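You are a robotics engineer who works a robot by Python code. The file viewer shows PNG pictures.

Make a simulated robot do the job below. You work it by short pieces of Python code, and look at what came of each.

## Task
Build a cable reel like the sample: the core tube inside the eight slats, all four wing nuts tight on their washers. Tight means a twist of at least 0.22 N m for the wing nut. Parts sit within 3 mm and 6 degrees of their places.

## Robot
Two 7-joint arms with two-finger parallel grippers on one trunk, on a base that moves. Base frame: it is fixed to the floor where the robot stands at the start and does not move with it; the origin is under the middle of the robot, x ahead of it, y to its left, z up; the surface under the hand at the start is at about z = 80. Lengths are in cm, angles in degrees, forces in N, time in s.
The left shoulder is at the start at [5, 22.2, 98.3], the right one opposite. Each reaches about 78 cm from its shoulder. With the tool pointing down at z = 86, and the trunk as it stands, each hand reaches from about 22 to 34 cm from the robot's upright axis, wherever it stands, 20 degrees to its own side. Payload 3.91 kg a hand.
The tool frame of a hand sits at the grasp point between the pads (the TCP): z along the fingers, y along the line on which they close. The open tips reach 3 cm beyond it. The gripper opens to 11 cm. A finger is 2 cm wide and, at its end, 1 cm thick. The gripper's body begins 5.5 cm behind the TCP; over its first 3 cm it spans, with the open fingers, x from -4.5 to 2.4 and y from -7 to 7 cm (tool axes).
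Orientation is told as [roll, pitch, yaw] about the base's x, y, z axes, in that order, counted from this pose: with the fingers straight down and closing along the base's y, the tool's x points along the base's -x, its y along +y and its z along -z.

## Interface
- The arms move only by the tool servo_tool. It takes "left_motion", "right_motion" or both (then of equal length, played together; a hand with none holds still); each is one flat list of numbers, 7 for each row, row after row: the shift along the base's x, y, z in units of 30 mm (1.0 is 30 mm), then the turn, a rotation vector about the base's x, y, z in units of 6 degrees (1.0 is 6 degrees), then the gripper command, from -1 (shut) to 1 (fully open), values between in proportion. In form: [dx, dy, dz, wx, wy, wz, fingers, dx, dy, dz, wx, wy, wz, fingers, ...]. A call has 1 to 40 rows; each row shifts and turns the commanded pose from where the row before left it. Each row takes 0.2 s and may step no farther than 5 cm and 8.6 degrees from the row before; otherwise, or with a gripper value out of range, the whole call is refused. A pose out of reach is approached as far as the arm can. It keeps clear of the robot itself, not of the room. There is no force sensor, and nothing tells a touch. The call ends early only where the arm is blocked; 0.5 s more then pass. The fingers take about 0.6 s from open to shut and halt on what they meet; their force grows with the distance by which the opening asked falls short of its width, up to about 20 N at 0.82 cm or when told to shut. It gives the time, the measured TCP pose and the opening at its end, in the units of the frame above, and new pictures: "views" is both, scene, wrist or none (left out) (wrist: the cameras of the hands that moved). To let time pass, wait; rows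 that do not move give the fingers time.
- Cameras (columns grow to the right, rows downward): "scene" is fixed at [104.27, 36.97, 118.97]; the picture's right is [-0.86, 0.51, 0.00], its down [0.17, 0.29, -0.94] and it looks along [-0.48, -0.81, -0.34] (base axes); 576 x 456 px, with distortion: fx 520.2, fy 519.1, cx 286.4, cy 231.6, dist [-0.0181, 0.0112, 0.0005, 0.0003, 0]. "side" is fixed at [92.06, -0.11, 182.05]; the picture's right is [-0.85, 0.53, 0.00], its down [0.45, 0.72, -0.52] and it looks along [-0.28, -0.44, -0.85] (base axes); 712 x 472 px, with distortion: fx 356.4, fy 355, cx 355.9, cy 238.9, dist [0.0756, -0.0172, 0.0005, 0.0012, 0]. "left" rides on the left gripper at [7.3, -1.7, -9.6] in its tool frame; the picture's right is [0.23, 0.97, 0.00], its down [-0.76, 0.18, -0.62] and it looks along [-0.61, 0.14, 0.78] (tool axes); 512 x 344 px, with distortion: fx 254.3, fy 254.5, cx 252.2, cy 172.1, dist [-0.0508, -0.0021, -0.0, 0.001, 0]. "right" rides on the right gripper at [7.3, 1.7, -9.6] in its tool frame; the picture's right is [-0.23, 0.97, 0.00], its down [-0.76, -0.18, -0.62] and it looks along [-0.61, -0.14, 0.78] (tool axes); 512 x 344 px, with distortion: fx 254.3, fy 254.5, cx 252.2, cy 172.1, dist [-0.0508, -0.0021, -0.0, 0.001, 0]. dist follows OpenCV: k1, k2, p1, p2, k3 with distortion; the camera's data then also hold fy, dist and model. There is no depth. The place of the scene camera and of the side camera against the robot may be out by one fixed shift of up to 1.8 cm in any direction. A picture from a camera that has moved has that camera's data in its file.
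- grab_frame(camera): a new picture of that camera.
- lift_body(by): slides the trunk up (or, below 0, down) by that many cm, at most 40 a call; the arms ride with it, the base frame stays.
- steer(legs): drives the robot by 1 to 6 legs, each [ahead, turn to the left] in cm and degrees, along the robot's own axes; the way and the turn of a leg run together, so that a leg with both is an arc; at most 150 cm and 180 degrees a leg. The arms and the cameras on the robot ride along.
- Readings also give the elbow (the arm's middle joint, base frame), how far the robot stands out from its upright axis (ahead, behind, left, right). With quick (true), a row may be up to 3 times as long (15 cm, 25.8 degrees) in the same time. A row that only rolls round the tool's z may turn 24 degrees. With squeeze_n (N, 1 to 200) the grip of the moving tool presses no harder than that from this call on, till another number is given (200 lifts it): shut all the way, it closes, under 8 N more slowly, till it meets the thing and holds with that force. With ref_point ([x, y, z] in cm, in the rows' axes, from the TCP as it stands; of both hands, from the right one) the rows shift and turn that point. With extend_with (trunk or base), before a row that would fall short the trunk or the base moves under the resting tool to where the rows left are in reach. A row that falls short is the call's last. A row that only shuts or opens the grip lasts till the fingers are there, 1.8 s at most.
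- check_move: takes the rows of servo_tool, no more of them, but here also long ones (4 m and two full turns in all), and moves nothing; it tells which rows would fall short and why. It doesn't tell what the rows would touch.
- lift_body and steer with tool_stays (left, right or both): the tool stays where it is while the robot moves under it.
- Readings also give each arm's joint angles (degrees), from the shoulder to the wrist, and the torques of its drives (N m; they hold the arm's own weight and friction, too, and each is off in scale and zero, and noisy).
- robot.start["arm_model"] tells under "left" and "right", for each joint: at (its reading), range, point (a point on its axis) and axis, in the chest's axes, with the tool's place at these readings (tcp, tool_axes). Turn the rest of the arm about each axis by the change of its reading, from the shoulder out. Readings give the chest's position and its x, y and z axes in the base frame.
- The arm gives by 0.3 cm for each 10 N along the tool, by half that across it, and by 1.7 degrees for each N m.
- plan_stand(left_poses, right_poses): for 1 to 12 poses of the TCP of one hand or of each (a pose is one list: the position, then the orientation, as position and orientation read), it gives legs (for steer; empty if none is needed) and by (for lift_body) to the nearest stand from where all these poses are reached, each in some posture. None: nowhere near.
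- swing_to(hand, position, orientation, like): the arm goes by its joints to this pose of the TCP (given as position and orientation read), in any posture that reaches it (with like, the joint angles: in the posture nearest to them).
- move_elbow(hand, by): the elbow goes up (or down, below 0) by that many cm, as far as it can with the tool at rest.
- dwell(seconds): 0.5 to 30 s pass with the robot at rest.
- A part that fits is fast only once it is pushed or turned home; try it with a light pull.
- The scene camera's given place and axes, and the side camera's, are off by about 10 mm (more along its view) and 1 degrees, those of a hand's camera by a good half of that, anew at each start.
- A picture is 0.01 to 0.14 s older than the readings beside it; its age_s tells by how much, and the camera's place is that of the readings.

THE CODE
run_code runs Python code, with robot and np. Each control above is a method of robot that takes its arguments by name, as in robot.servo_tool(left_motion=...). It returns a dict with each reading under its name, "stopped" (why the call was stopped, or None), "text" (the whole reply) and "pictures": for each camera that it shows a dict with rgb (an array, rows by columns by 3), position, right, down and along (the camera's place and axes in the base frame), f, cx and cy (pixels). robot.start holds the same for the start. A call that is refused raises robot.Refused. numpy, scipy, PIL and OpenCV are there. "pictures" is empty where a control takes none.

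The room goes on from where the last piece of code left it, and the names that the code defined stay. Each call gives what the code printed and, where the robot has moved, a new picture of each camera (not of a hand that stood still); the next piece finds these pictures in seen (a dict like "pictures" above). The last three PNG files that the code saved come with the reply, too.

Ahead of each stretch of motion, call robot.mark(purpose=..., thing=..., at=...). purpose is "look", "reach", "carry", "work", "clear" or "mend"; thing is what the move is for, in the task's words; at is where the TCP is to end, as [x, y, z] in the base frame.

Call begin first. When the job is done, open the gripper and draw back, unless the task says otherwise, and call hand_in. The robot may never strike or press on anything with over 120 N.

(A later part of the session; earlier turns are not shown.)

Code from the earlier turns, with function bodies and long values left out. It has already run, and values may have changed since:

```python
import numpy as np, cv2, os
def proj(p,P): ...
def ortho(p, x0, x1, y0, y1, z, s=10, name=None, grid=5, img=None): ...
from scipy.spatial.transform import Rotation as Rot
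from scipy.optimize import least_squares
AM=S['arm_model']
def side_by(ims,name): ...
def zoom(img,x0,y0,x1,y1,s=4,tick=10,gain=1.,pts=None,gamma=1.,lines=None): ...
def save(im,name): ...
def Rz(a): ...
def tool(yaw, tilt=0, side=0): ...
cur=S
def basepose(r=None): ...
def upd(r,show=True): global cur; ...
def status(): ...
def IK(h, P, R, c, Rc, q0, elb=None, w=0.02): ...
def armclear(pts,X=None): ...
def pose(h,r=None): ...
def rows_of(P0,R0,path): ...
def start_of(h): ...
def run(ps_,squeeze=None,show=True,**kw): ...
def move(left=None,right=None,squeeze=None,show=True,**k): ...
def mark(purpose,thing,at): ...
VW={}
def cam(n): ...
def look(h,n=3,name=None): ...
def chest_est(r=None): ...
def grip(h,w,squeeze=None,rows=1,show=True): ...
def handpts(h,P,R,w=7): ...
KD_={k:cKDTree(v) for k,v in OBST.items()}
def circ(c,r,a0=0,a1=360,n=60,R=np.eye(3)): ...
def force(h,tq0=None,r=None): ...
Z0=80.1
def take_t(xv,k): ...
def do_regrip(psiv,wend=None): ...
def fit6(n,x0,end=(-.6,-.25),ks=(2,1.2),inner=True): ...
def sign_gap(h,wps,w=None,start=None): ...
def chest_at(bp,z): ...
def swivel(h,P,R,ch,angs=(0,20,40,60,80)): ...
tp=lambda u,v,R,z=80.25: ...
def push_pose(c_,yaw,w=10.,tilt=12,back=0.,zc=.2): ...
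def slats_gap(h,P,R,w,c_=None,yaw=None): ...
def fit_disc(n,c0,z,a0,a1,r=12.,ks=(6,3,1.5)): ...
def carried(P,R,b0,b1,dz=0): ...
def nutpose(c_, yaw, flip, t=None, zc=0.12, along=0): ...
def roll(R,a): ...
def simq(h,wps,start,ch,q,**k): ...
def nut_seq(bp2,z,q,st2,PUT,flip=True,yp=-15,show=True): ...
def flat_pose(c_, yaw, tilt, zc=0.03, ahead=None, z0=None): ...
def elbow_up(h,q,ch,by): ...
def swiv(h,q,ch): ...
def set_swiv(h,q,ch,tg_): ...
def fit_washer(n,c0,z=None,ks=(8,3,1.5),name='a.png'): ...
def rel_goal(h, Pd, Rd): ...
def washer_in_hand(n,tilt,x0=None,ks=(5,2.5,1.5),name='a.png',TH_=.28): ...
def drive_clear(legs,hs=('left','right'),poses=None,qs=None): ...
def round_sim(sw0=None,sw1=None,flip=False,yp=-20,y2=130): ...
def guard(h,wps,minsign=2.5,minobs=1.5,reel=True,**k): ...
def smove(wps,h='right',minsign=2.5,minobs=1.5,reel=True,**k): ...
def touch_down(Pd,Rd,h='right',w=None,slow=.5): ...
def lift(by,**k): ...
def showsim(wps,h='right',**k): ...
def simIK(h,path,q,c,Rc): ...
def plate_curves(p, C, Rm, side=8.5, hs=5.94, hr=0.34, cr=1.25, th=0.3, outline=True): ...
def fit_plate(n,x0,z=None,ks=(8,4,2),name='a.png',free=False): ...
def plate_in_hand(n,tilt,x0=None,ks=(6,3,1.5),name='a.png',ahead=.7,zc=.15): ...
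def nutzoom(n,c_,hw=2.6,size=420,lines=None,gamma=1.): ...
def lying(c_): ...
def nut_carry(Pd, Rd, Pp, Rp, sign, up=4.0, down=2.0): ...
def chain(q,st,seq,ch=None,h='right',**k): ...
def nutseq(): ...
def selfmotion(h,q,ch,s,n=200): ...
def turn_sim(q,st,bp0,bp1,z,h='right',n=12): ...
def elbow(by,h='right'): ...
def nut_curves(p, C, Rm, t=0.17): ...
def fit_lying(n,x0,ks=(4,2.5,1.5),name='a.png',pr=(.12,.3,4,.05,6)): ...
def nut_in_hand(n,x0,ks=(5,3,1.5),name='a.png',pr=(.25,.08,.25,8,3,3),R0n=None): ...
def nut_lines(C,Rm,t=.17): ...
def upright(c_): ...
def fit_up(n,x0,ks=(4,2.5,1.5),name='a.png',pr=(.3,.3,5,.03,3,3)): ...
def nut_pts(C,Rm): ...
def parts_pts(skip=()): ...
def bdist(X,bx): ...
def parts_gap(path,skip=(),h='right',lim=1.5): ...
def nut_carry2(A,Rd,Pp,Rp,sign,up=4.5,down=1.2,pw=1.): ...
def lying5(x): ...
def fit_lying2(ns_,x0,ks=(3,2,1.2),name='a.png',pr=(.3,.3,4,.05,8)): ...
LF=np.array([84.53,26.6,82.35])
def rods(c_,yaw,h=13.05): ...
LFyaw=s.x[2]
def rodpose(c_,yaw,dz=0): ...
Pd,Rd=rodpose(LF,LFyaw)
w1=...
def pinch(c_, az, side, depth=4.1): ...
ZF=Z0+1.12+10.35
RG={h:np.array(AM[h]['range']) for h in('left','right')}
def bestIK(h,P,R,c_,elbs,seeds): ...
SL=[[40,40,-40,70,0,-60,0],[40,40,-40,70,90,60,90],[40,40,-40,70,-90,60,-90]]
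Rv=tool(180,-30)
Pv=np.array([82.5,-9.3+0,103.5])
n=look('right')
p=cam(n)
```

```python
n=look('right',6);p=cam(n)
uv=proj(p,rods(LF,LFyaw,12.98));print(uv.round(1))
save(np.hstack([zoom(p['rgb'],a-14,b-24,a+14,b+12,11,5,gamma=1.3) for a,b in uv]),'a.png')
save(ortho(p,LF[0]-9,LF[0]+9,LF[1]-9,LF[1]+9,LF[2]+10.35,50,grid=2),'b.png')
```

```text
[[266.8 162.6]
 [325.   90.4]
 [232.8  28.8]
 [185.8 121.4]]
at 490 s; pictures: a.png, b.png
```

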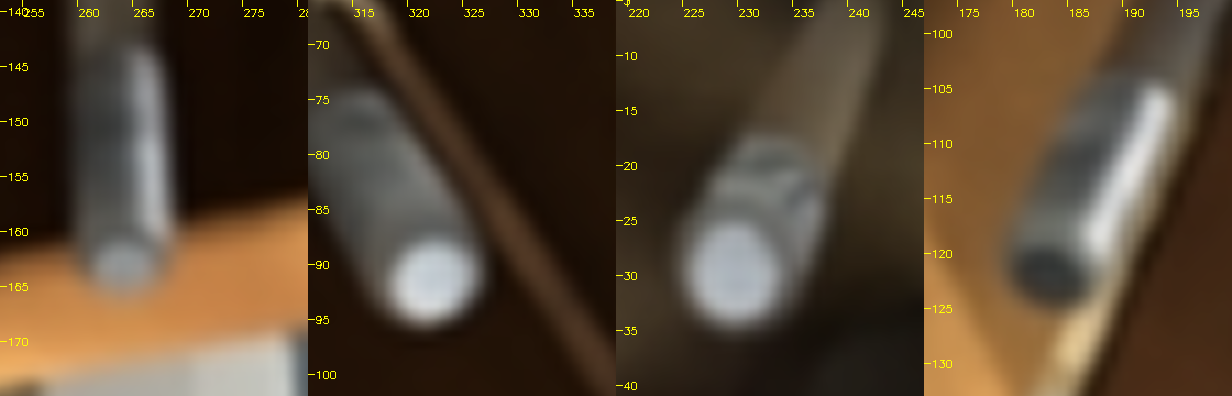

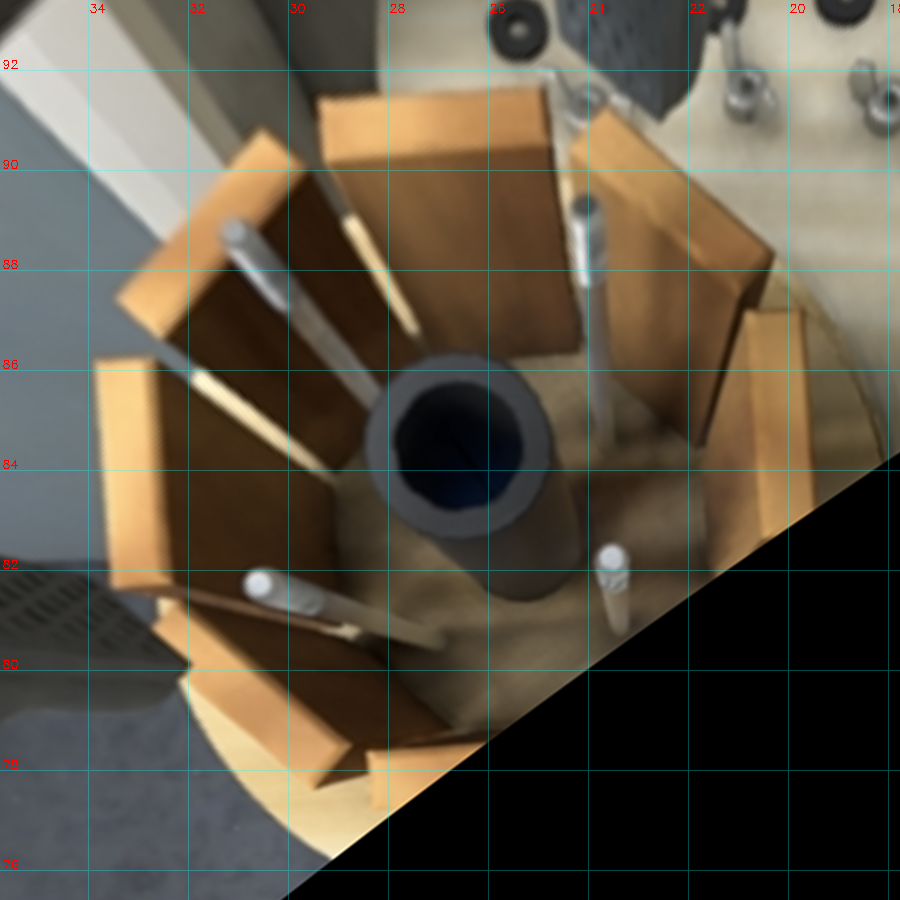

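```python
ow=np.array([(264.1,163.1),(322.3,91.3),(229.7,29.5),(183.5,122.0)])
s=least_squares(lambda x:(proj(p,rods([x[0],x[1],82.35],x[2],x[3]))-ow).ravel(),[84.5,26.6,4,13.]);print(s.x.round(2),s.fun.round(1))
LF[:2]=s.x[:2];LFyaw=s.x[2];RH=s.x[3]
Pd=np.r_[LF[:2],LF[2]+RH-2.2+2.95];Rd=tool(LFyaw+45,0)
Pg,Rg=rel_goal('right',Pd,Rd);tq0=np.array(cur['right_joint torques'])
smove([(Pg+[0,0,2.],Rg,10.,.5),(Pg,Rg,10.,.3)],reel=False)
print((pose('right')[0]-Pd).round(2))
n=look('right');p=cam(n);ns=look('scene')
save(zoom(p['rgb'],0,0,512,260,2.4,50,gamma=.8,pts=proj(p,rods(LF,LFyaw,RH))),'a.png')
save(zoom(VW[ns]['rgb'],90,200,280,340,5,20,gamma=.8),'b.png')
```

```text
[84.52 26.66  4.17 12.99] [ 0.3  0.  -0.1 -0.1  0.1  0.1 -0.3 -0.1]
 guard 6 rows; arm-sign 9.9 err 0.01 {'sign': 7.5, 'wall': 18.8} zmin 93.2 q [89, 69, -102, 88, 90, -77, 31] sw 9 q6min 77.0
  r at [84.65 26.61 96.15] err [ 0.15  0.   -0.1 ] [-0.  -0.   0.1] w 9.99 q [87.8, 69.2, -100.7, 87.4, 89.5, -77.2, 30.5] el [ 77.4  -0.6 121.5]
  t 491.2 rows 6 chest z 122.39
[ 0.13 -0.05  0.06]
at 491 s; pictures: scene, right, side, a.png, b.png
```

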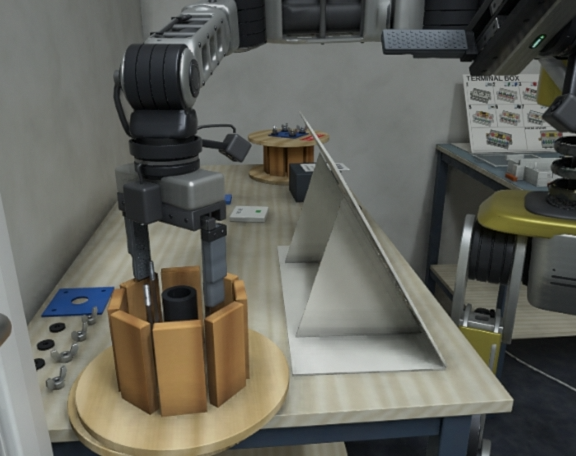

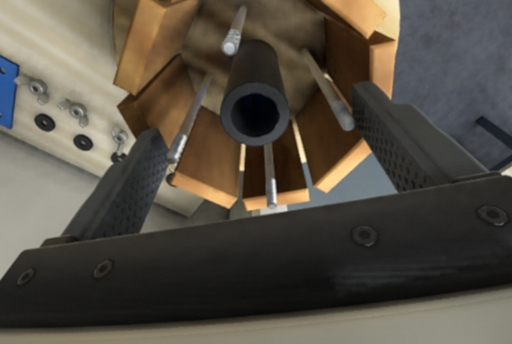

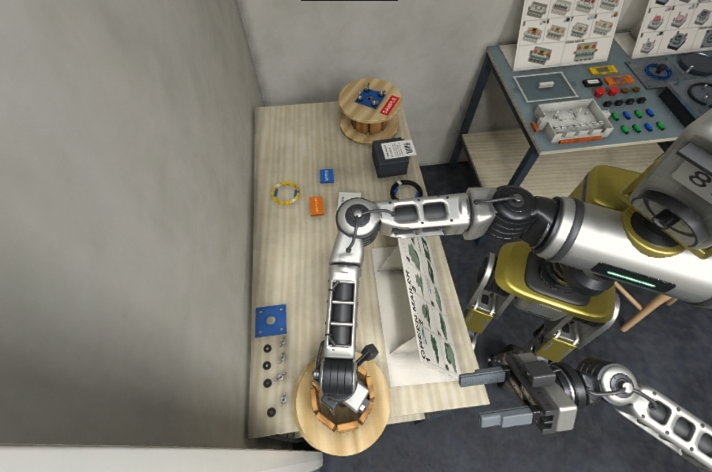

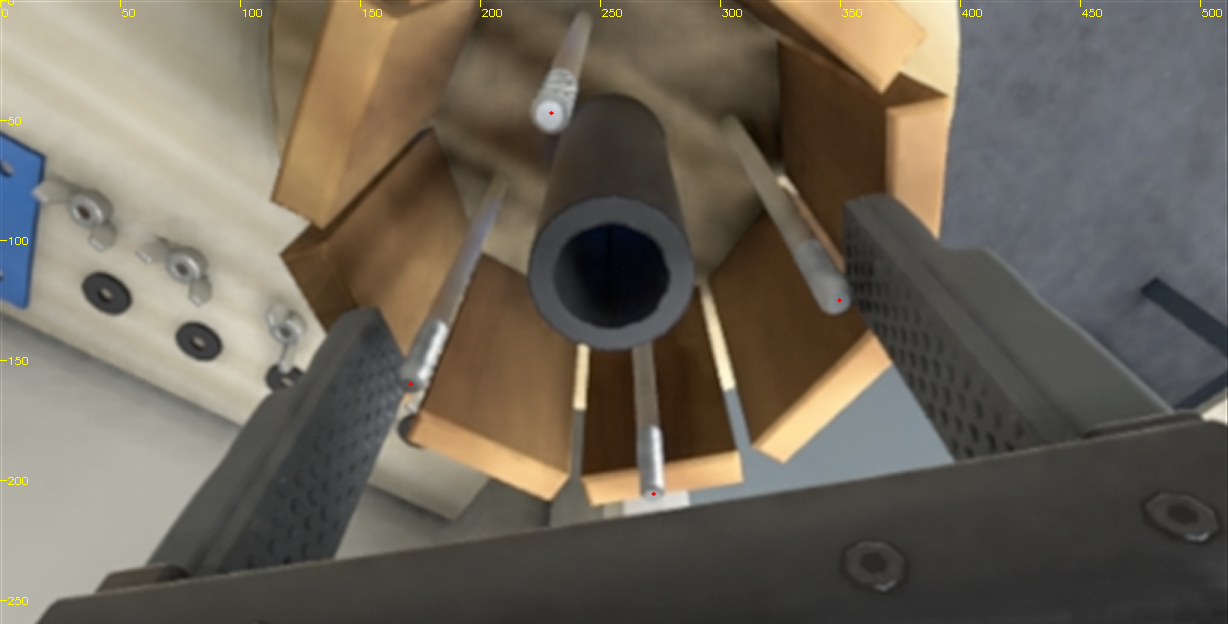

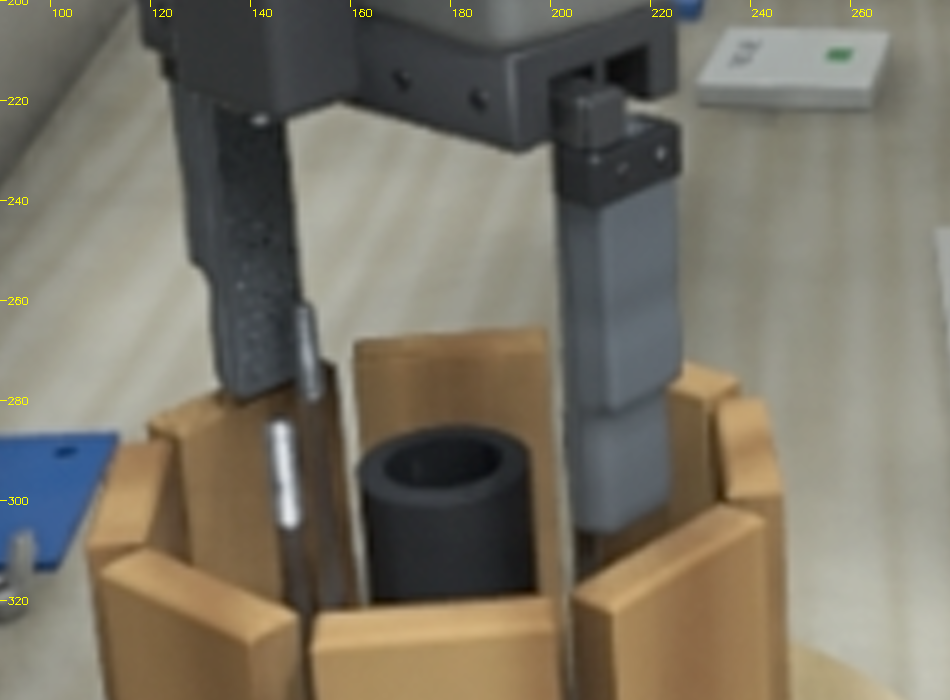

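```python
P0,R0_=start_of('right');run({'right':[(P0+[-.11,.06,0],R0_,9.6)]})
grip('right',0,squeeze=6);r=upd(robot.dwell(seconds=.5),False);print(r['right_width'])
w_=grip('right',0,squeeze=200,rows=2)
assert 8.6<w_<9.2
Pa=np.r_[85.6,-9.3,pose('right')[0][2]-1.12]
mark('carry','lower flange',Pa)
n0=look('right');tq0=np.array(cur['right_joint torques']);P0,R0_=start_of('right');Pgrip=pose('right')[0].copy()
move(right=[(P0+[0,0,.5],None,None,.07),(P0+[0,0,1.2],None,None,.12)])
n=look('right');ns=look('scene');print(n0,n,force('right',tq0)[0])
save(np.vstack([zoom(VW[k]['rgb'],60,0,450,230,2.4,50,gamma=.8) for k in(n0,n)]),'a.png')
save(zoom(VW[ns]['rgb'],50,230,310,456,4,20,gamma=.8),'b.png')
```

```text
r at [84.57 26.63 96.19] err [ 0.18 -0.04 -0.06] [-0.  -0.1 -0. ] w 9.57 q [87.8, 69.2, -100.7, 87.6, 89.4, -77.2, 30.8] el [ 77.4  -0.6 121.5]
  t 492.0 rows 1 chest z 122.39
  grip right 8.97 t 493.0 err [ 0.14 -0.04 -0.06]
8.97
  grip right 8.96 t 494.2 err [ 0.14 -0.04 -0.06]
  r at [84.52 26.7  97.37] err [ 0.13  0.02 -0.08] [-0.1 -0.   0.1] w 8.96 q [88.9, 69.5, -99.7, 88.1, 89.7, -79.3, 30.8] el [ 77.4  -0.6 121.8]
  t 495.7 rows 6 chest z 122.42
R190 R191 [ 0.4  0.5 -8.9]
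at 496 s; pictures: scene, right, side, a.png, b.png
```

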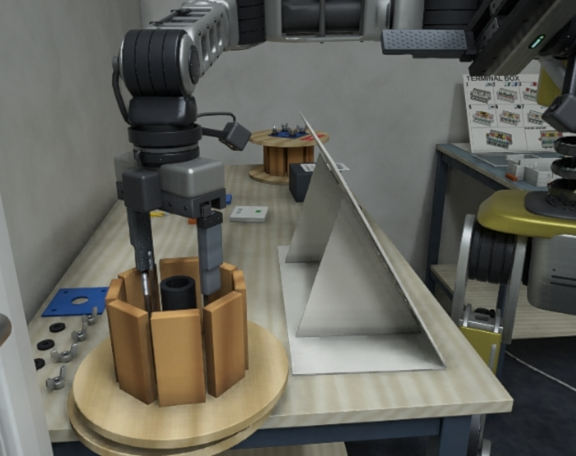

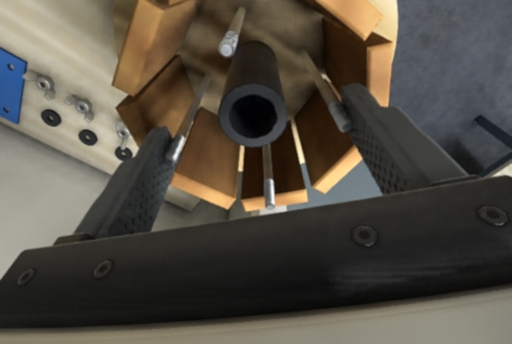

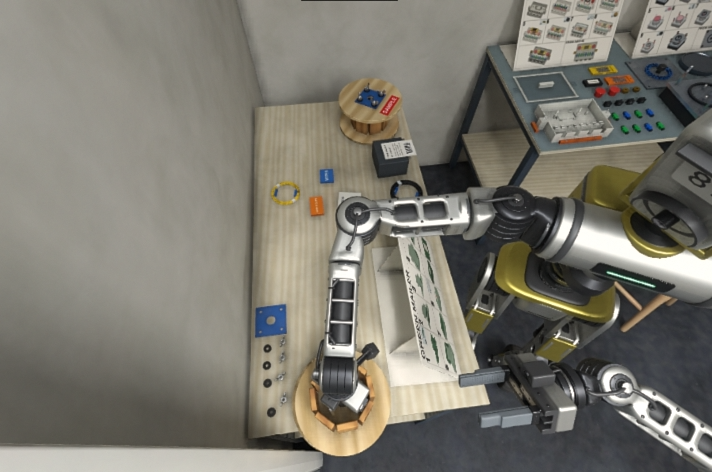

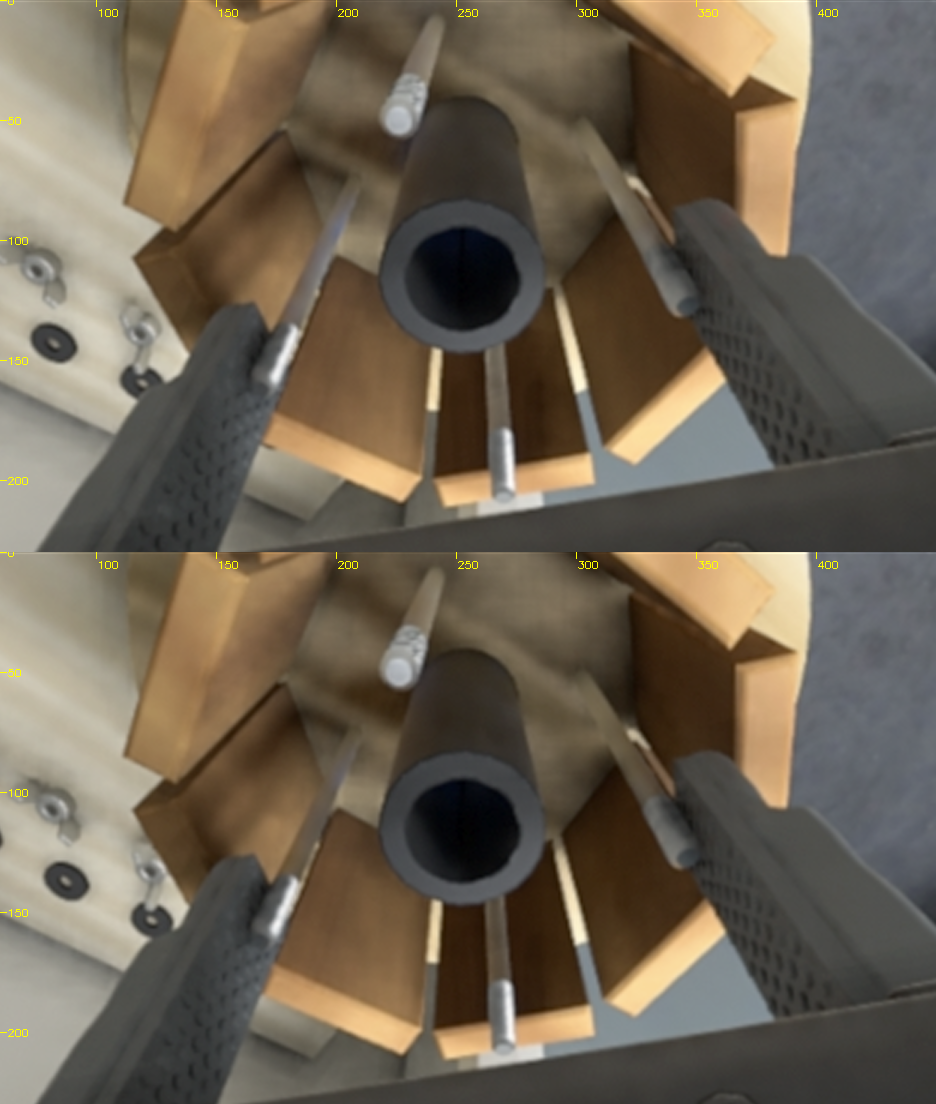

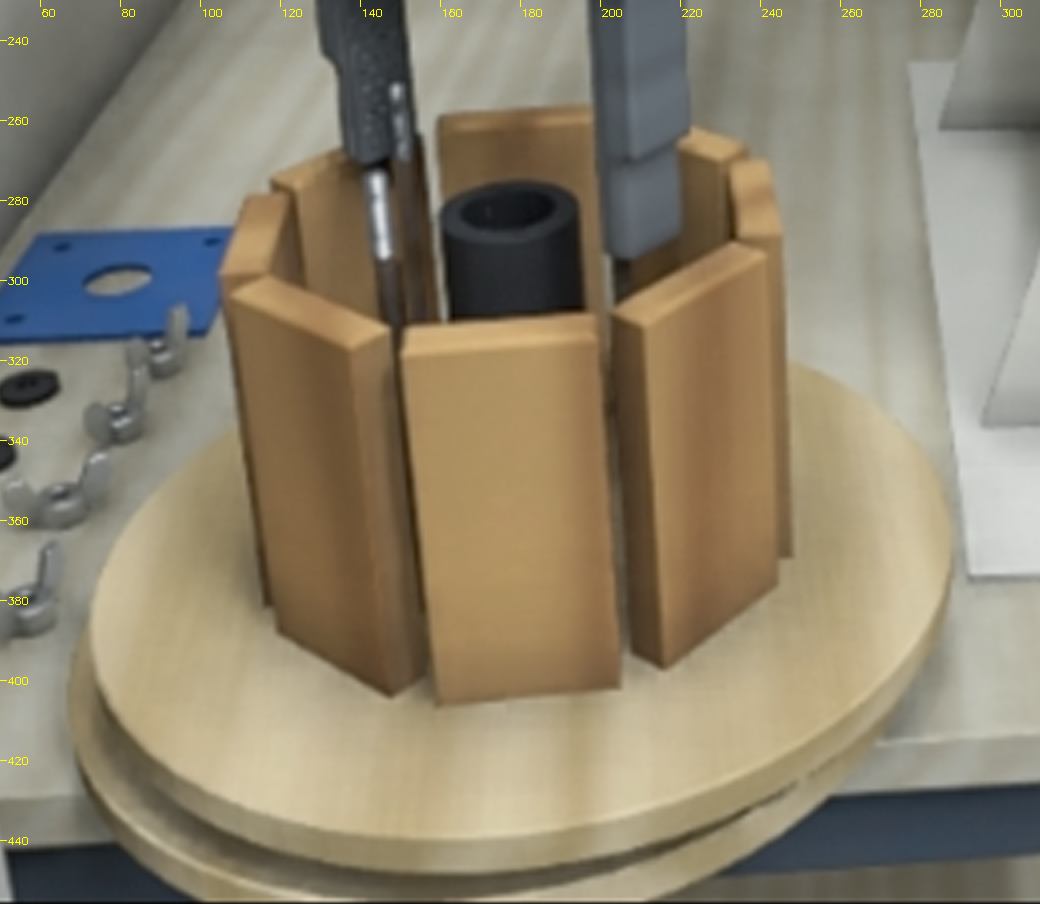

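```python
def smooth(P0,R0_,P1,R1,g,N,zf=None):
    from scipy.spatial.transform import Slerp
    sl=Slerp([0,1],Rot.from_matrix([R0_,R1]));out=[]
    for t in np.linspace(0,1,N+1)[1:]:
        f=t-np.sin(2*np.pi*t)/(2*np.pi)*.0;f=.5-.5*np.cos(np.pi*t);P=P0+(P1-P0)*f
        if zf: P[2]=P0[2]+(P1[2]-P0[2])*zf(f)
        out.append((P,sl(f).as_matrix(),g))
    return out
P0,R0_=start_of('right');Pm,Rm_=pose('right')
Pg,Rg=rel_goal('right',np.r_[85.6,-9.3,Pgrip[2]-1.12+1.2],Rz(2.8)@Rm_)
path=smooth(P0,R0_,Pg,Rg,0,26,zf=lambda f:np.clip((f-.75)/.25,0,1))
o=simIK('right',path,cur['right_joint angles'],*chest_est());print(min(armclear(a[2]) for a in o),max(a[1] for a in o),o[-1][0].round())
r=robot.check_move(right_motion=rows_of(P0,R0_,path));print(r['text']);assert 'every row' in r['text']
run({'right':path})
n=look('right');ns=look('scene',6);nd=look('side',6);print(n,ns,nd)
save(zoom(VW[n]['rgb'],60,0,450,230,2.4,50,gamma=.8),'a.png')
side_by([ortho(cam(k),72,99,12.5,39.5,Z0+1.12,23) for k in(nd,ns)],'b.png')
```

```text
8.6 0.015978432069292076 [  88.  127. -103.  103.   88.  -76.  -14.]
every row is in reach
  r at [85.55 -9.27 96.22] err [ 0.08  0.05 -0.13] [ 0.1  0.1 -0.1] w 8.96 q [90.1, 126.8, -103.2, 102.5, 87.1, -77.0, -14.5] el [ 62.4 -24.9 122. ]
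  t 501.4 rows 26 chest z 122.16
R193 sc194 sd195
at 501 s; pictures: scene, right, side, a.png, b.png
```

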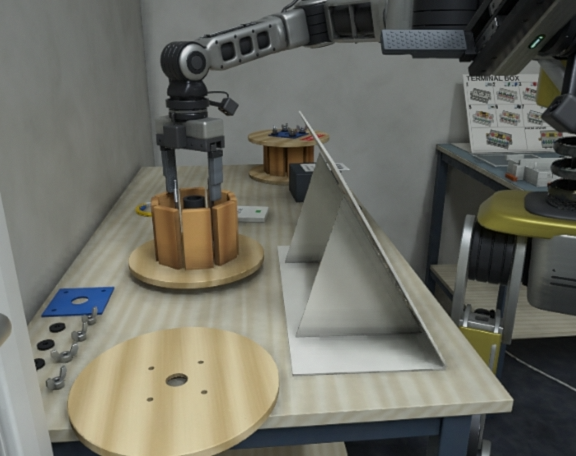

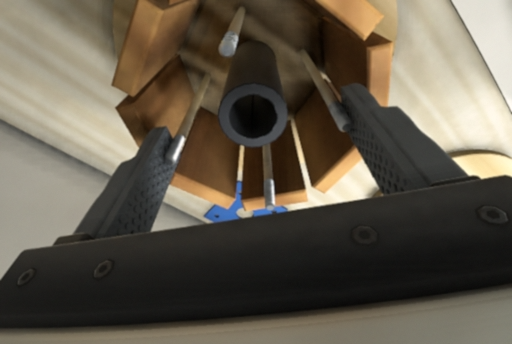

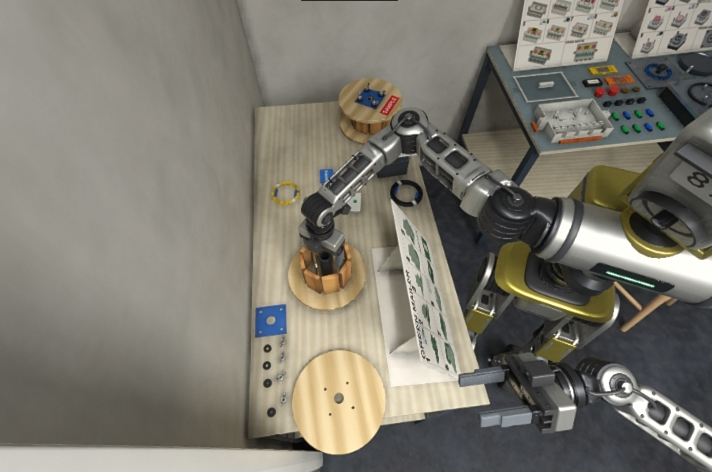

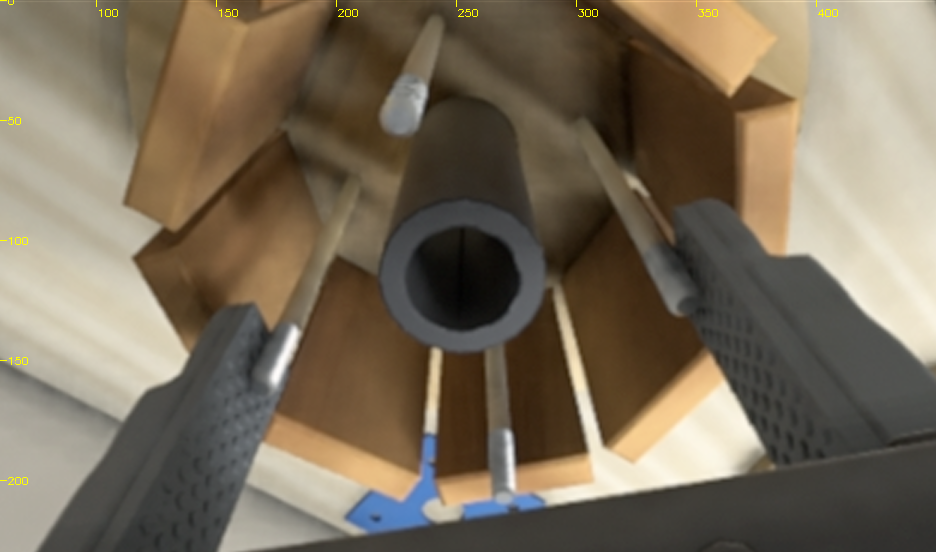

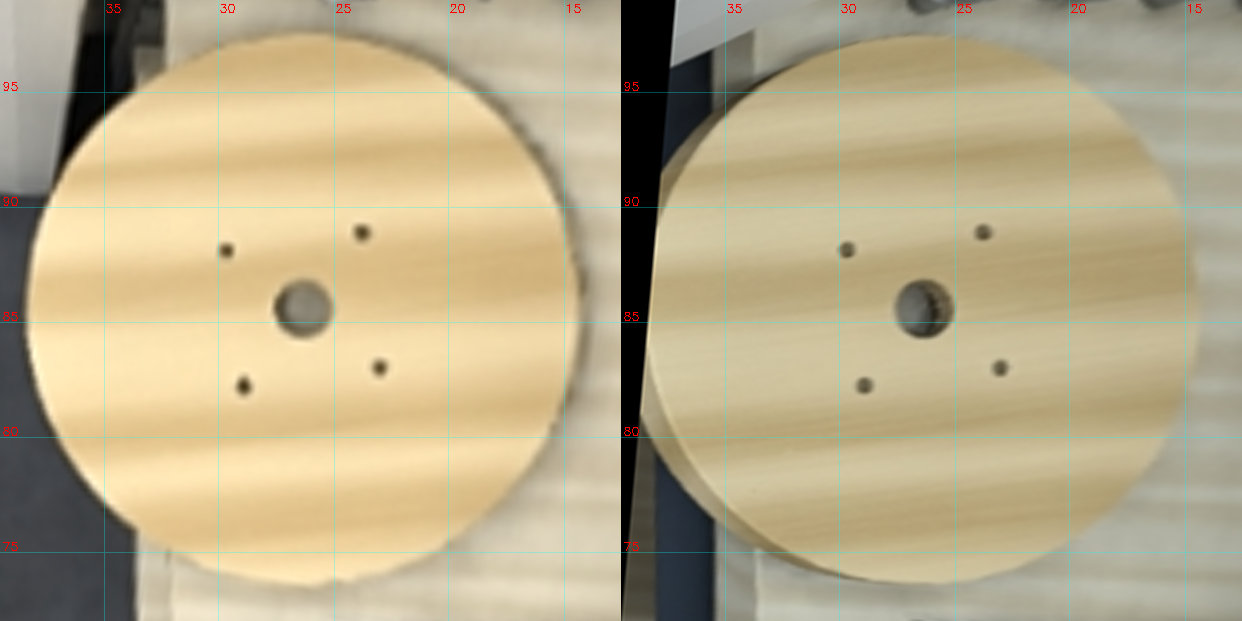

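```python
P0,R0_=start_of('right');tq0=np.array(cur['right_joint torques']);dz=Pgrip[2]-1.12-pose('right')[0][2]-.06;print(dz)
move(right=[(P0+[0,0,dz+.45],None,None,.12),(P0+[0,0,dz],None,None,.035)])
print(force('right',tq0))
n0=look('right');ns=look('scene',4)
p=cam(ns);x=fit_disc(ns,[85.6,-9.3],Z0+1.12,30,150)
save(zoom(p['rgb'],115,160,280,300,6,20,gamma=.8,lines=[proj(p,circ([85.6,-9.3,z],12,10,170,60)[0]) for z in(Z0,Z0+1.12)]),'b.png')
save(zoom(VW[n0]['rgb'],60,0,450,230,2.4,50,gamma=.8),'a.png')
```

```text
-1.2090659258130763
  r at [85.56 -9.3  95.  ] err [ 0.09  0.02 -0.14] [ 0.1  0.1 -0. ] w 8.96 q [90.2, 126.3, -105.4, 101.9, 86.7, -74.9, -14.5] el [ 62.3 -24.6 121.8]
  t 503.1 rows 8 chest z 122.15
(array([ 0.7, -0.3,  0.3]), array([ 0.38,  0.32, -0.36,  0.38, -0.08,  0.09,  0.03]))
  fit [85.632 -9.286] n 30 med px 0.09
at 503 s; pictures: scene, right, side, b.png, a.png
```

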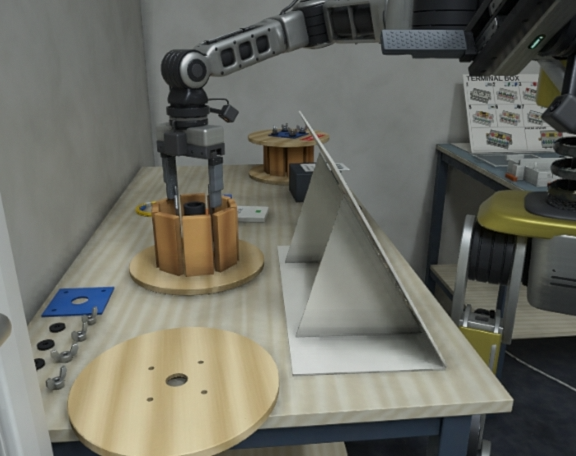

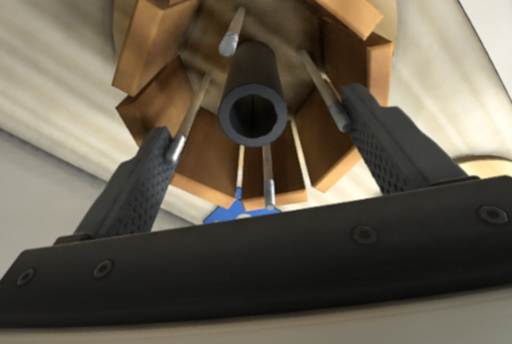

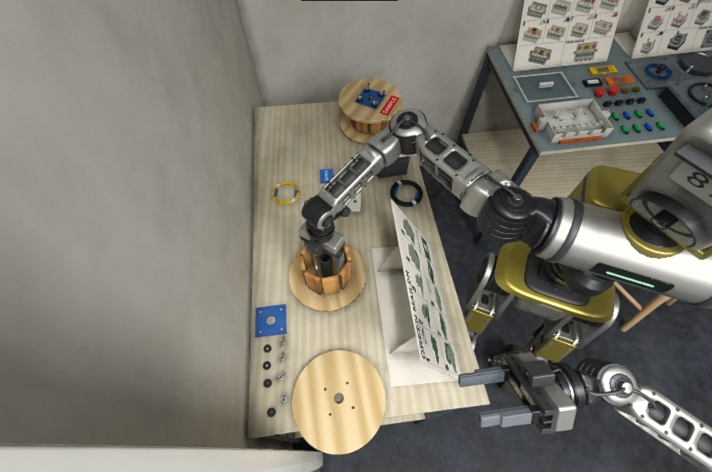

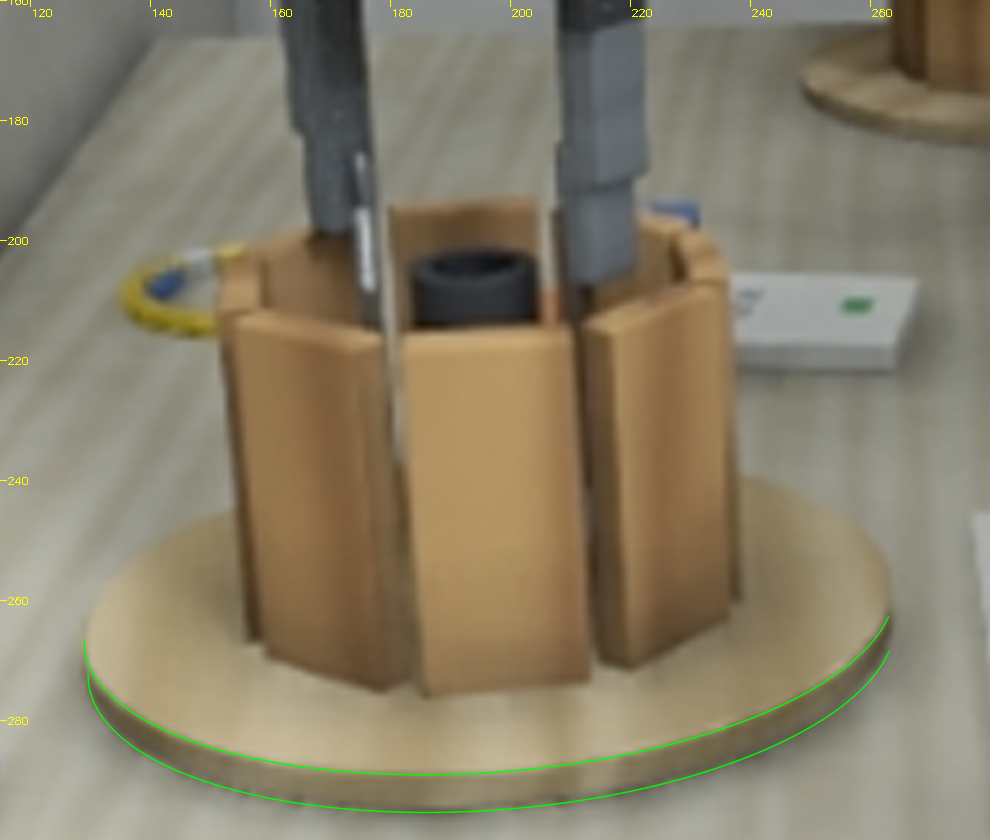

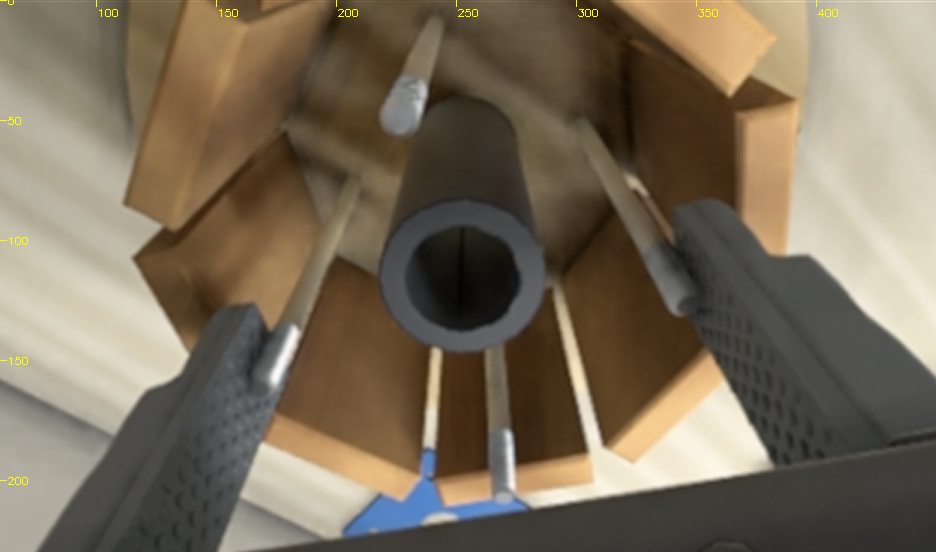

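```python
P0,R0_=start_of('right');move(right=[(P0+[0,0,-.25],None,None,.025)])
print(force('right',tq0))
```

```text
r at [85.56 -9.35 94.86] err [ 0.08 -0.03 -0.03] [ 0.   0.1 -0.1] w 8.96 q [90.1, 126.2, -105.7, 101.8, 86.6, -74.6, -14.4] el [ 62.3 -24.6 121.8]
  t 504.2 rows 5 chest z 122.16
(array([-0.1, -0. ,  4.3]), array([ 0.25,  0.48, -1.43,  0.22, -0.31,  0.24,  0.07]))
at 504 s; pictures: scene, side
```

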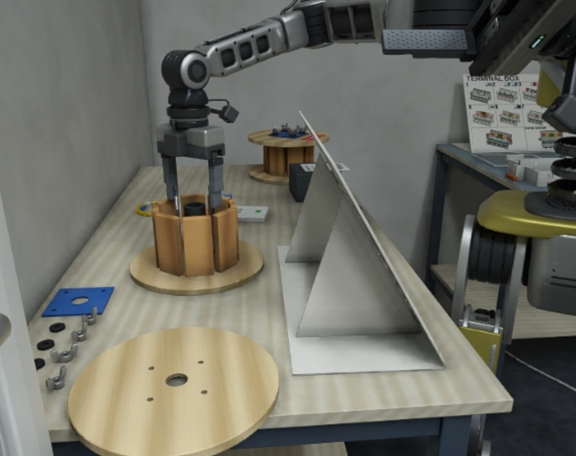

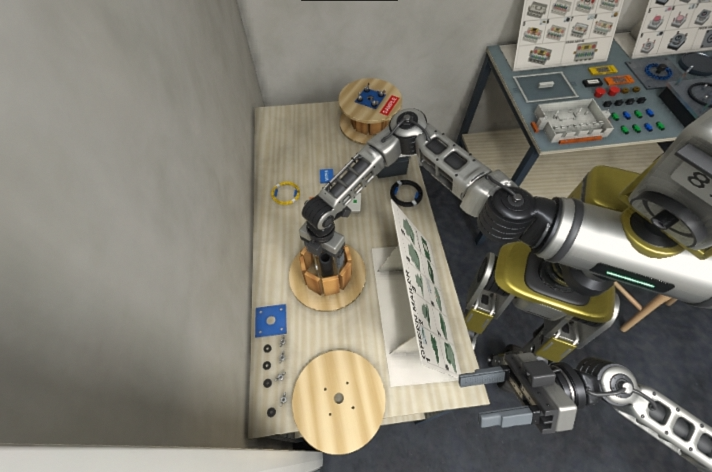

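```python
P0,R0_=start_of('right');mark('clear','lower flange',P0+[0,0,6.5])
run({'right':[(P0+[0,0,-.08],R0_,None or 0.)]},show=False)
grip('right',10.)
LF=np.array([85.6,-9.3,Z0+1.12]);LFyaw=7.
P0,R0_=start_of('right');smove([(P0+[0,0,6.5],None,None,.8)],reel=False)
n=look('right',6);p=cam(n);print(n)
def fit_rods(n,x0,k=4,name='a.png',use=(0,1,2,3)):
    # flat tops of the rods, as small circles
    p=cam(n);x0=np.array(x0,float)
    cv_=lambda x:[(p,*circ(c_,.225,n=12)) for c_ in rods([x[0],x[1],x[3]-13],x[2],13)[list(use)]]
    uv=proj(p,rods([x0[0],x0[1],x0[3]-13],x0[2],13))
    save(np.hstack([zoom(p['rgb'],a-13,b-16,a+13,b+12,11,5,gamma=1.2,lines=[proj(p,np.vstack([c_[1],c_[1][:1]])) for c_ in cv_(x0)]) for a,b in np.round(uv)]),name);return uv
print(fit_rods(n,[85.6,-9.3,7,LF[2]+12.9]).round(1))
save(ortho(p,LF[0]-9,LF[0]+9,LF[1]-9,LF[1]+9,LF[2]+10.25,50,grid=2),'b.png')
print({k:(v.data.min(0).round(1),v.data.max(0).round(1)) for k,v in KD_.items()})
print(robot.start['text'][:1500])
```

```text
grip right 10.03 t 505.2 err [ 0.17  0.09 -0.01]
 guard 5 rows; arm-sign 7.9 err 0.01 {'sign': 9.7, 'wall': 17.7} zmin 92.4 q [88, 128, -93, 104, 90, -85, -15] sw 4 q6min 75.0
  r at [ 85.47  -9.37 101.37] err [-0.01 -0.04  0.06] [ 0.1  0.1 -0. ] w 10.03 q [87.4, 128.4, -92.3, 104.2, 90.5, -85.2, -14.8] el [ 61.1 -25.2 122.9]
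  t 506.6 rows 5 chest z 121.92
R198
[[265.7 145.6]
 [316.8  79.3]
 [236.   24.7]
 [193.6 107.4]]
{'sign': (array([ 52. , -16.7,  80.3]), array([ 67.6,  25.4, 106.5])), 'dbox': (array([ 49.5, -57.8,  80.1]), array([ 64.4, -46.2,  87.5])), 'sample': (array([ 51.2, -86.5,  84. ]), array([ 75.2, -62.5,  95. ])), 'wall': (array([ 109.6, -100. ,   75. ]), array([109.6,  40. , 125. ]))}
clock: 0.0
left_position: [39.59, -7.91, 99.42]
left_orientation: [0.0, 0.0, 0.0]
left_width: 11.0
left_joint angles: [103.8, -5.6, -66.4, 70.7, 96.5, -115.2, 80.7]
left_joint torques: [12.75, 1.28, 5.92, -0.37, -0.07, -0.04, -0.11]
left_elbow: [33.6, 17.67, 106.08]
right_position: [35.1, -40.73, 101.64]
right_orientation: [0.1, 0.0, 0.0]
right_width: 10.99
right_joint angles: [0.0, 125.5, 13.8, 97.6, 127.3, -96.6, 14.3]
right_joint torques: [5.26, 9.34, 3.97, -1.79, 0.13, 0.11, 0.02]
right_elbow: [6.97, -46.04, 115.85]
trunk travel left (down, up): [-22.5, 25.7]
robot x, y, heading: [-0.17, 0.12, 0.0]
stands out: [44.1, 29.3, 29.3, 53.1]
chest position: [0.02, 0.05, 98.35]
chest axes: [[1.0, 0.0, 0.0], [0.0, 1.0, 0.0], [0.0, 0.0, 1.0]]
at 507 s; pictures: scene, right, side, a.png, b.png
```

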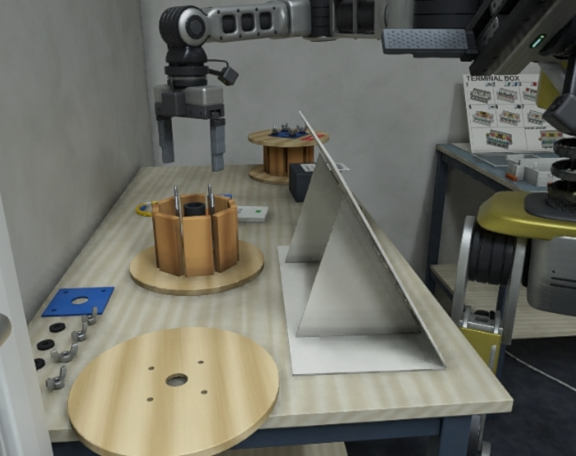

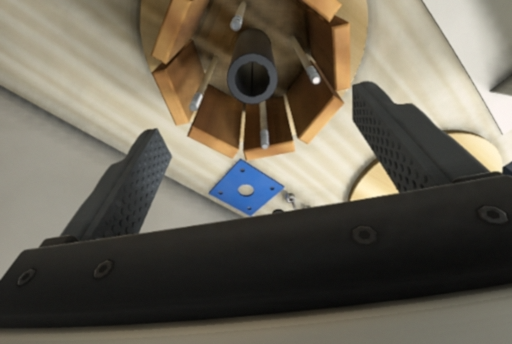

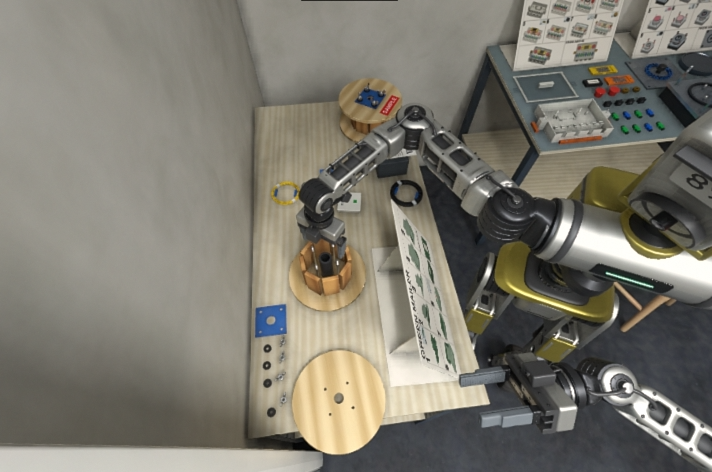

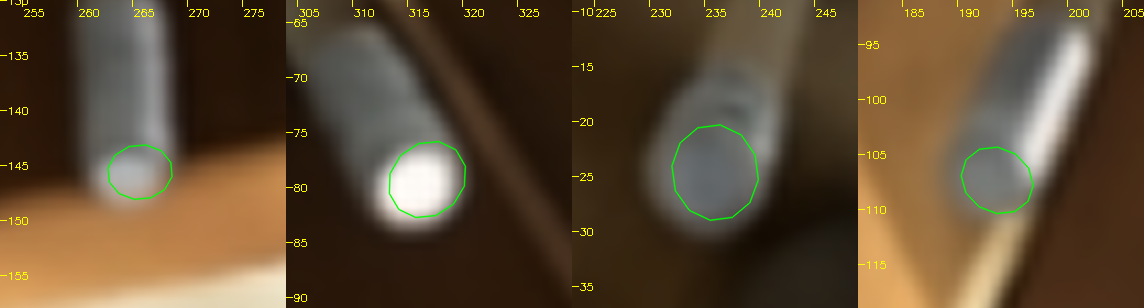

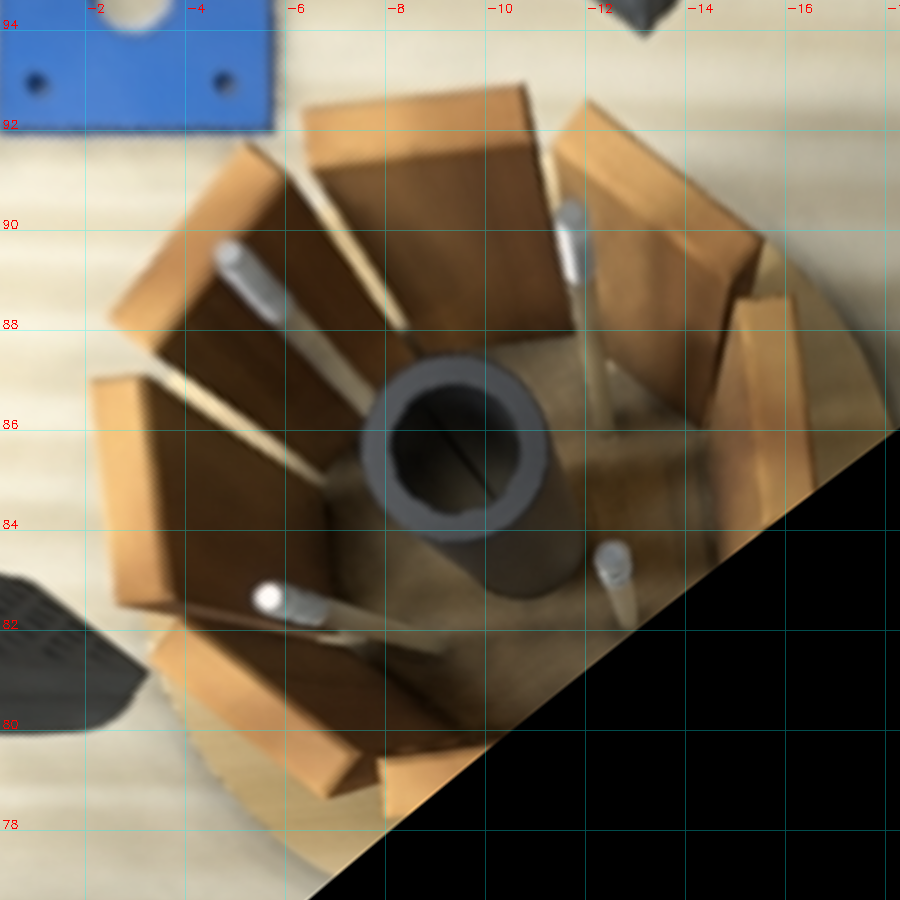

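```python
status()
p=cam('R198');ow=np.array([(264.5,145.9),(315.8,79.9),(234.9,25.3),(192.7,108.0)])
s=least_squares(lambda x:(proj(p,rods([x[0],x[1],x[3]-13],x[2],13))-ow).ravel(),[85.6,-9.3,7,94.1]);print(s.x.round(2),s.fun.round(1))
LF=np.array([s.x[0],s.x[1],s.x[3]-12.98]);LFyaw=s.x[2];RODTOP=s.x[3]
nd=look('side',4);ns=look('scene',4);bp=basepose()
ring=lambda r,z:circ([bp[0],bp[1],z],r,0,366,80)[0]
save(zoom(VW[nd]['rgb'],430,130,712,400,3.4,20,gamma=.7,lines=[proj(cam(nd),ring(r,z)) for r,z in((21.7,80),(29.3,5))]),'a.png')
save(zoom(VW[ns]['rgb'],400,100,576,400,3,20,gamma=.7,lines=[proj(cam(ns),ring(21.7,z)) for z in(80,90)]),'b.png')
ZF=LF[2]+10.35
Pv=np.array([82.5,-9.3,103.5])
for st_ in[(25.64,7.52,h_,z_) for h_ in(-15,-22,-30) for z_ in(96,102)]+[(22.5,9.0,-25,102),(22.5,9.,-25,98)]:
    c_=chest_at(st_[:3],st_[3]);line=str(st_)
    for nm,cc,az in(('pre',[85.0,31.3,80.65],97),('pick',[85.6,26.3,80.65],97),('over',[85.6,-9.3,ZF+4],97),('put',[85.6,-9.3,ZF],97)):
        b=bestIK('left',*pinch(cc,az,1),c_,([0,1,-.3],[0,1,.5]),SL);line+='| %s e%.1f s%.1f m%.0f q4 %.0f q6 %.0f'%(nm,b[2],b[3],b[4],b[1][3],b[1][5])
    b=bestIK('right',Pv,Rv,c_,([0,-1,.3],[0,-1,1]),[[60,30,30,50,0,-40,0],[60,30,-30,50,90,60,90],[60,30,-30,50,-90,60,-90]]);line+='| view e%.1f s%.1f m%.0f'%b[2:5]
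    print(line)
```

```text
t 506.6 base [25.64  7.52 61.45] chest z 121.92 [-46.4, 1.8] out [44.5, 29.3, 31.4, 67.0]
  l [ 61.59  33.39 120.48] z [1.    0.023 0.003] y [-0.02   0.82   0.572] w 6.21 q [72.4, 9.8, -77.8, 113.8, 4.1, -42.5, 32.6] el [ 19.6  49.1 113.3] fk- [-0.02  0.03 -0.06]
  r [ 85.54  -9.37 101.42] z [ 0.003  0.004 -1.   ] y [-0.789  0.615  0.   ] w 10.03 q [87.4, 128.4, -92.3, 104.2, 90.5, -85.2, -14.8] el [ 61.1 -25.2 122.9] fk- [-0.05 -0.06 -0.1 ]
[85.67 -9.33  6.93 94.13] [ 0.2  0.2 -0.1  0.  -0.   0.  -0.  -0.2]
(25.64, 7.52, -15, 96)| pre e0.0 s11.2 m8 q4 24 q6 107| pick e0.0 s12.3 m22 q4 43 q6 93| over e0.0 s6.3 m60 q4 84 q6 35| put e0.0 s7.0 m61 q4 83 q6 33| view e0.0 s6.6 m25
(25.64, 7.52, -15, 102)| pre e1.0 s10.5 m3 q4 8 q6 112| pick e0.0 s12.0 m16 q4 27 q6 99| over e0.0 s5.3 m62 q4 82 q6 36| put e0.0 s5.9 m64 q4 80 q6 36| view e0.0 s7.1 m23
(25.64, 7.52, -22, 96)| pre e0.0 s10.4 m11 q4 34 q6 104| pick e0.0 s10.9 m23 q4 50 q6 92| over e0.0 s6.6 m53 q4 91 q6 30| put e0.0 s6.6 m53 q4 91 q6 29| view e0.0 s5.9 m14
(25.64, 7.52, -22, 102)| pre e0.3 s9.0 m0 q4 9 q6 -115| pick e0.0 s11.6 m18 q4 38 q6 97| over e0.0 s6.0 m54 q4 90 q6 32| put e0.0 s6.7 m56 q4 88 q6 33| view e0.0 s7.1 m18
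(25.64, 7.52, -30, 96)| pre e0.0 s8.4 m10 q4 39 q6 105| pick e0.0 s9.0 m22 q4 54 q6 93| over e0.0 s5.8 m45 q4 99 q6 27| put e0.0 s6.0 m34 q4 98 q6 29| view e4.7 s4.9 m0
(25.64, 7.52, -30, 102)| pre e0.0 s8.0 m1 q4 17 q6 114| pick e0.0 s10.0 m18 q4 43 q6 97| over e0.0 s6.2 m46 q4 98 q6 31| put e0.0 s6.7 m49 q4 95 q6 29| view e0.0 s6.8 m4
(22.5, 9.0, -25, 102)| pre e1.2 s10.1 m3 q4 8 q6 112| pick e0.0 s11.2 m14 q4 25 q6 101| over e0.0 s5.2 m61 q4 83 q6 35| put e0.0 s5.8 m63 q4 81 q6 36| view e0.0 s6.1 m4
(22.5, 9.0, -25, 98)| pre e0.2 s9.3 m1 q4 8 q6 114| pick e0.0 s11.9 m20 q4 38 q6 95| over e0.0 s5.9 m60 q4 84 q6 36| put e0.0 s6.6 m61 q4 83 q6 35| view e3.9 s5.0 m0
at 507 s; pictures: a.png, b.png
```

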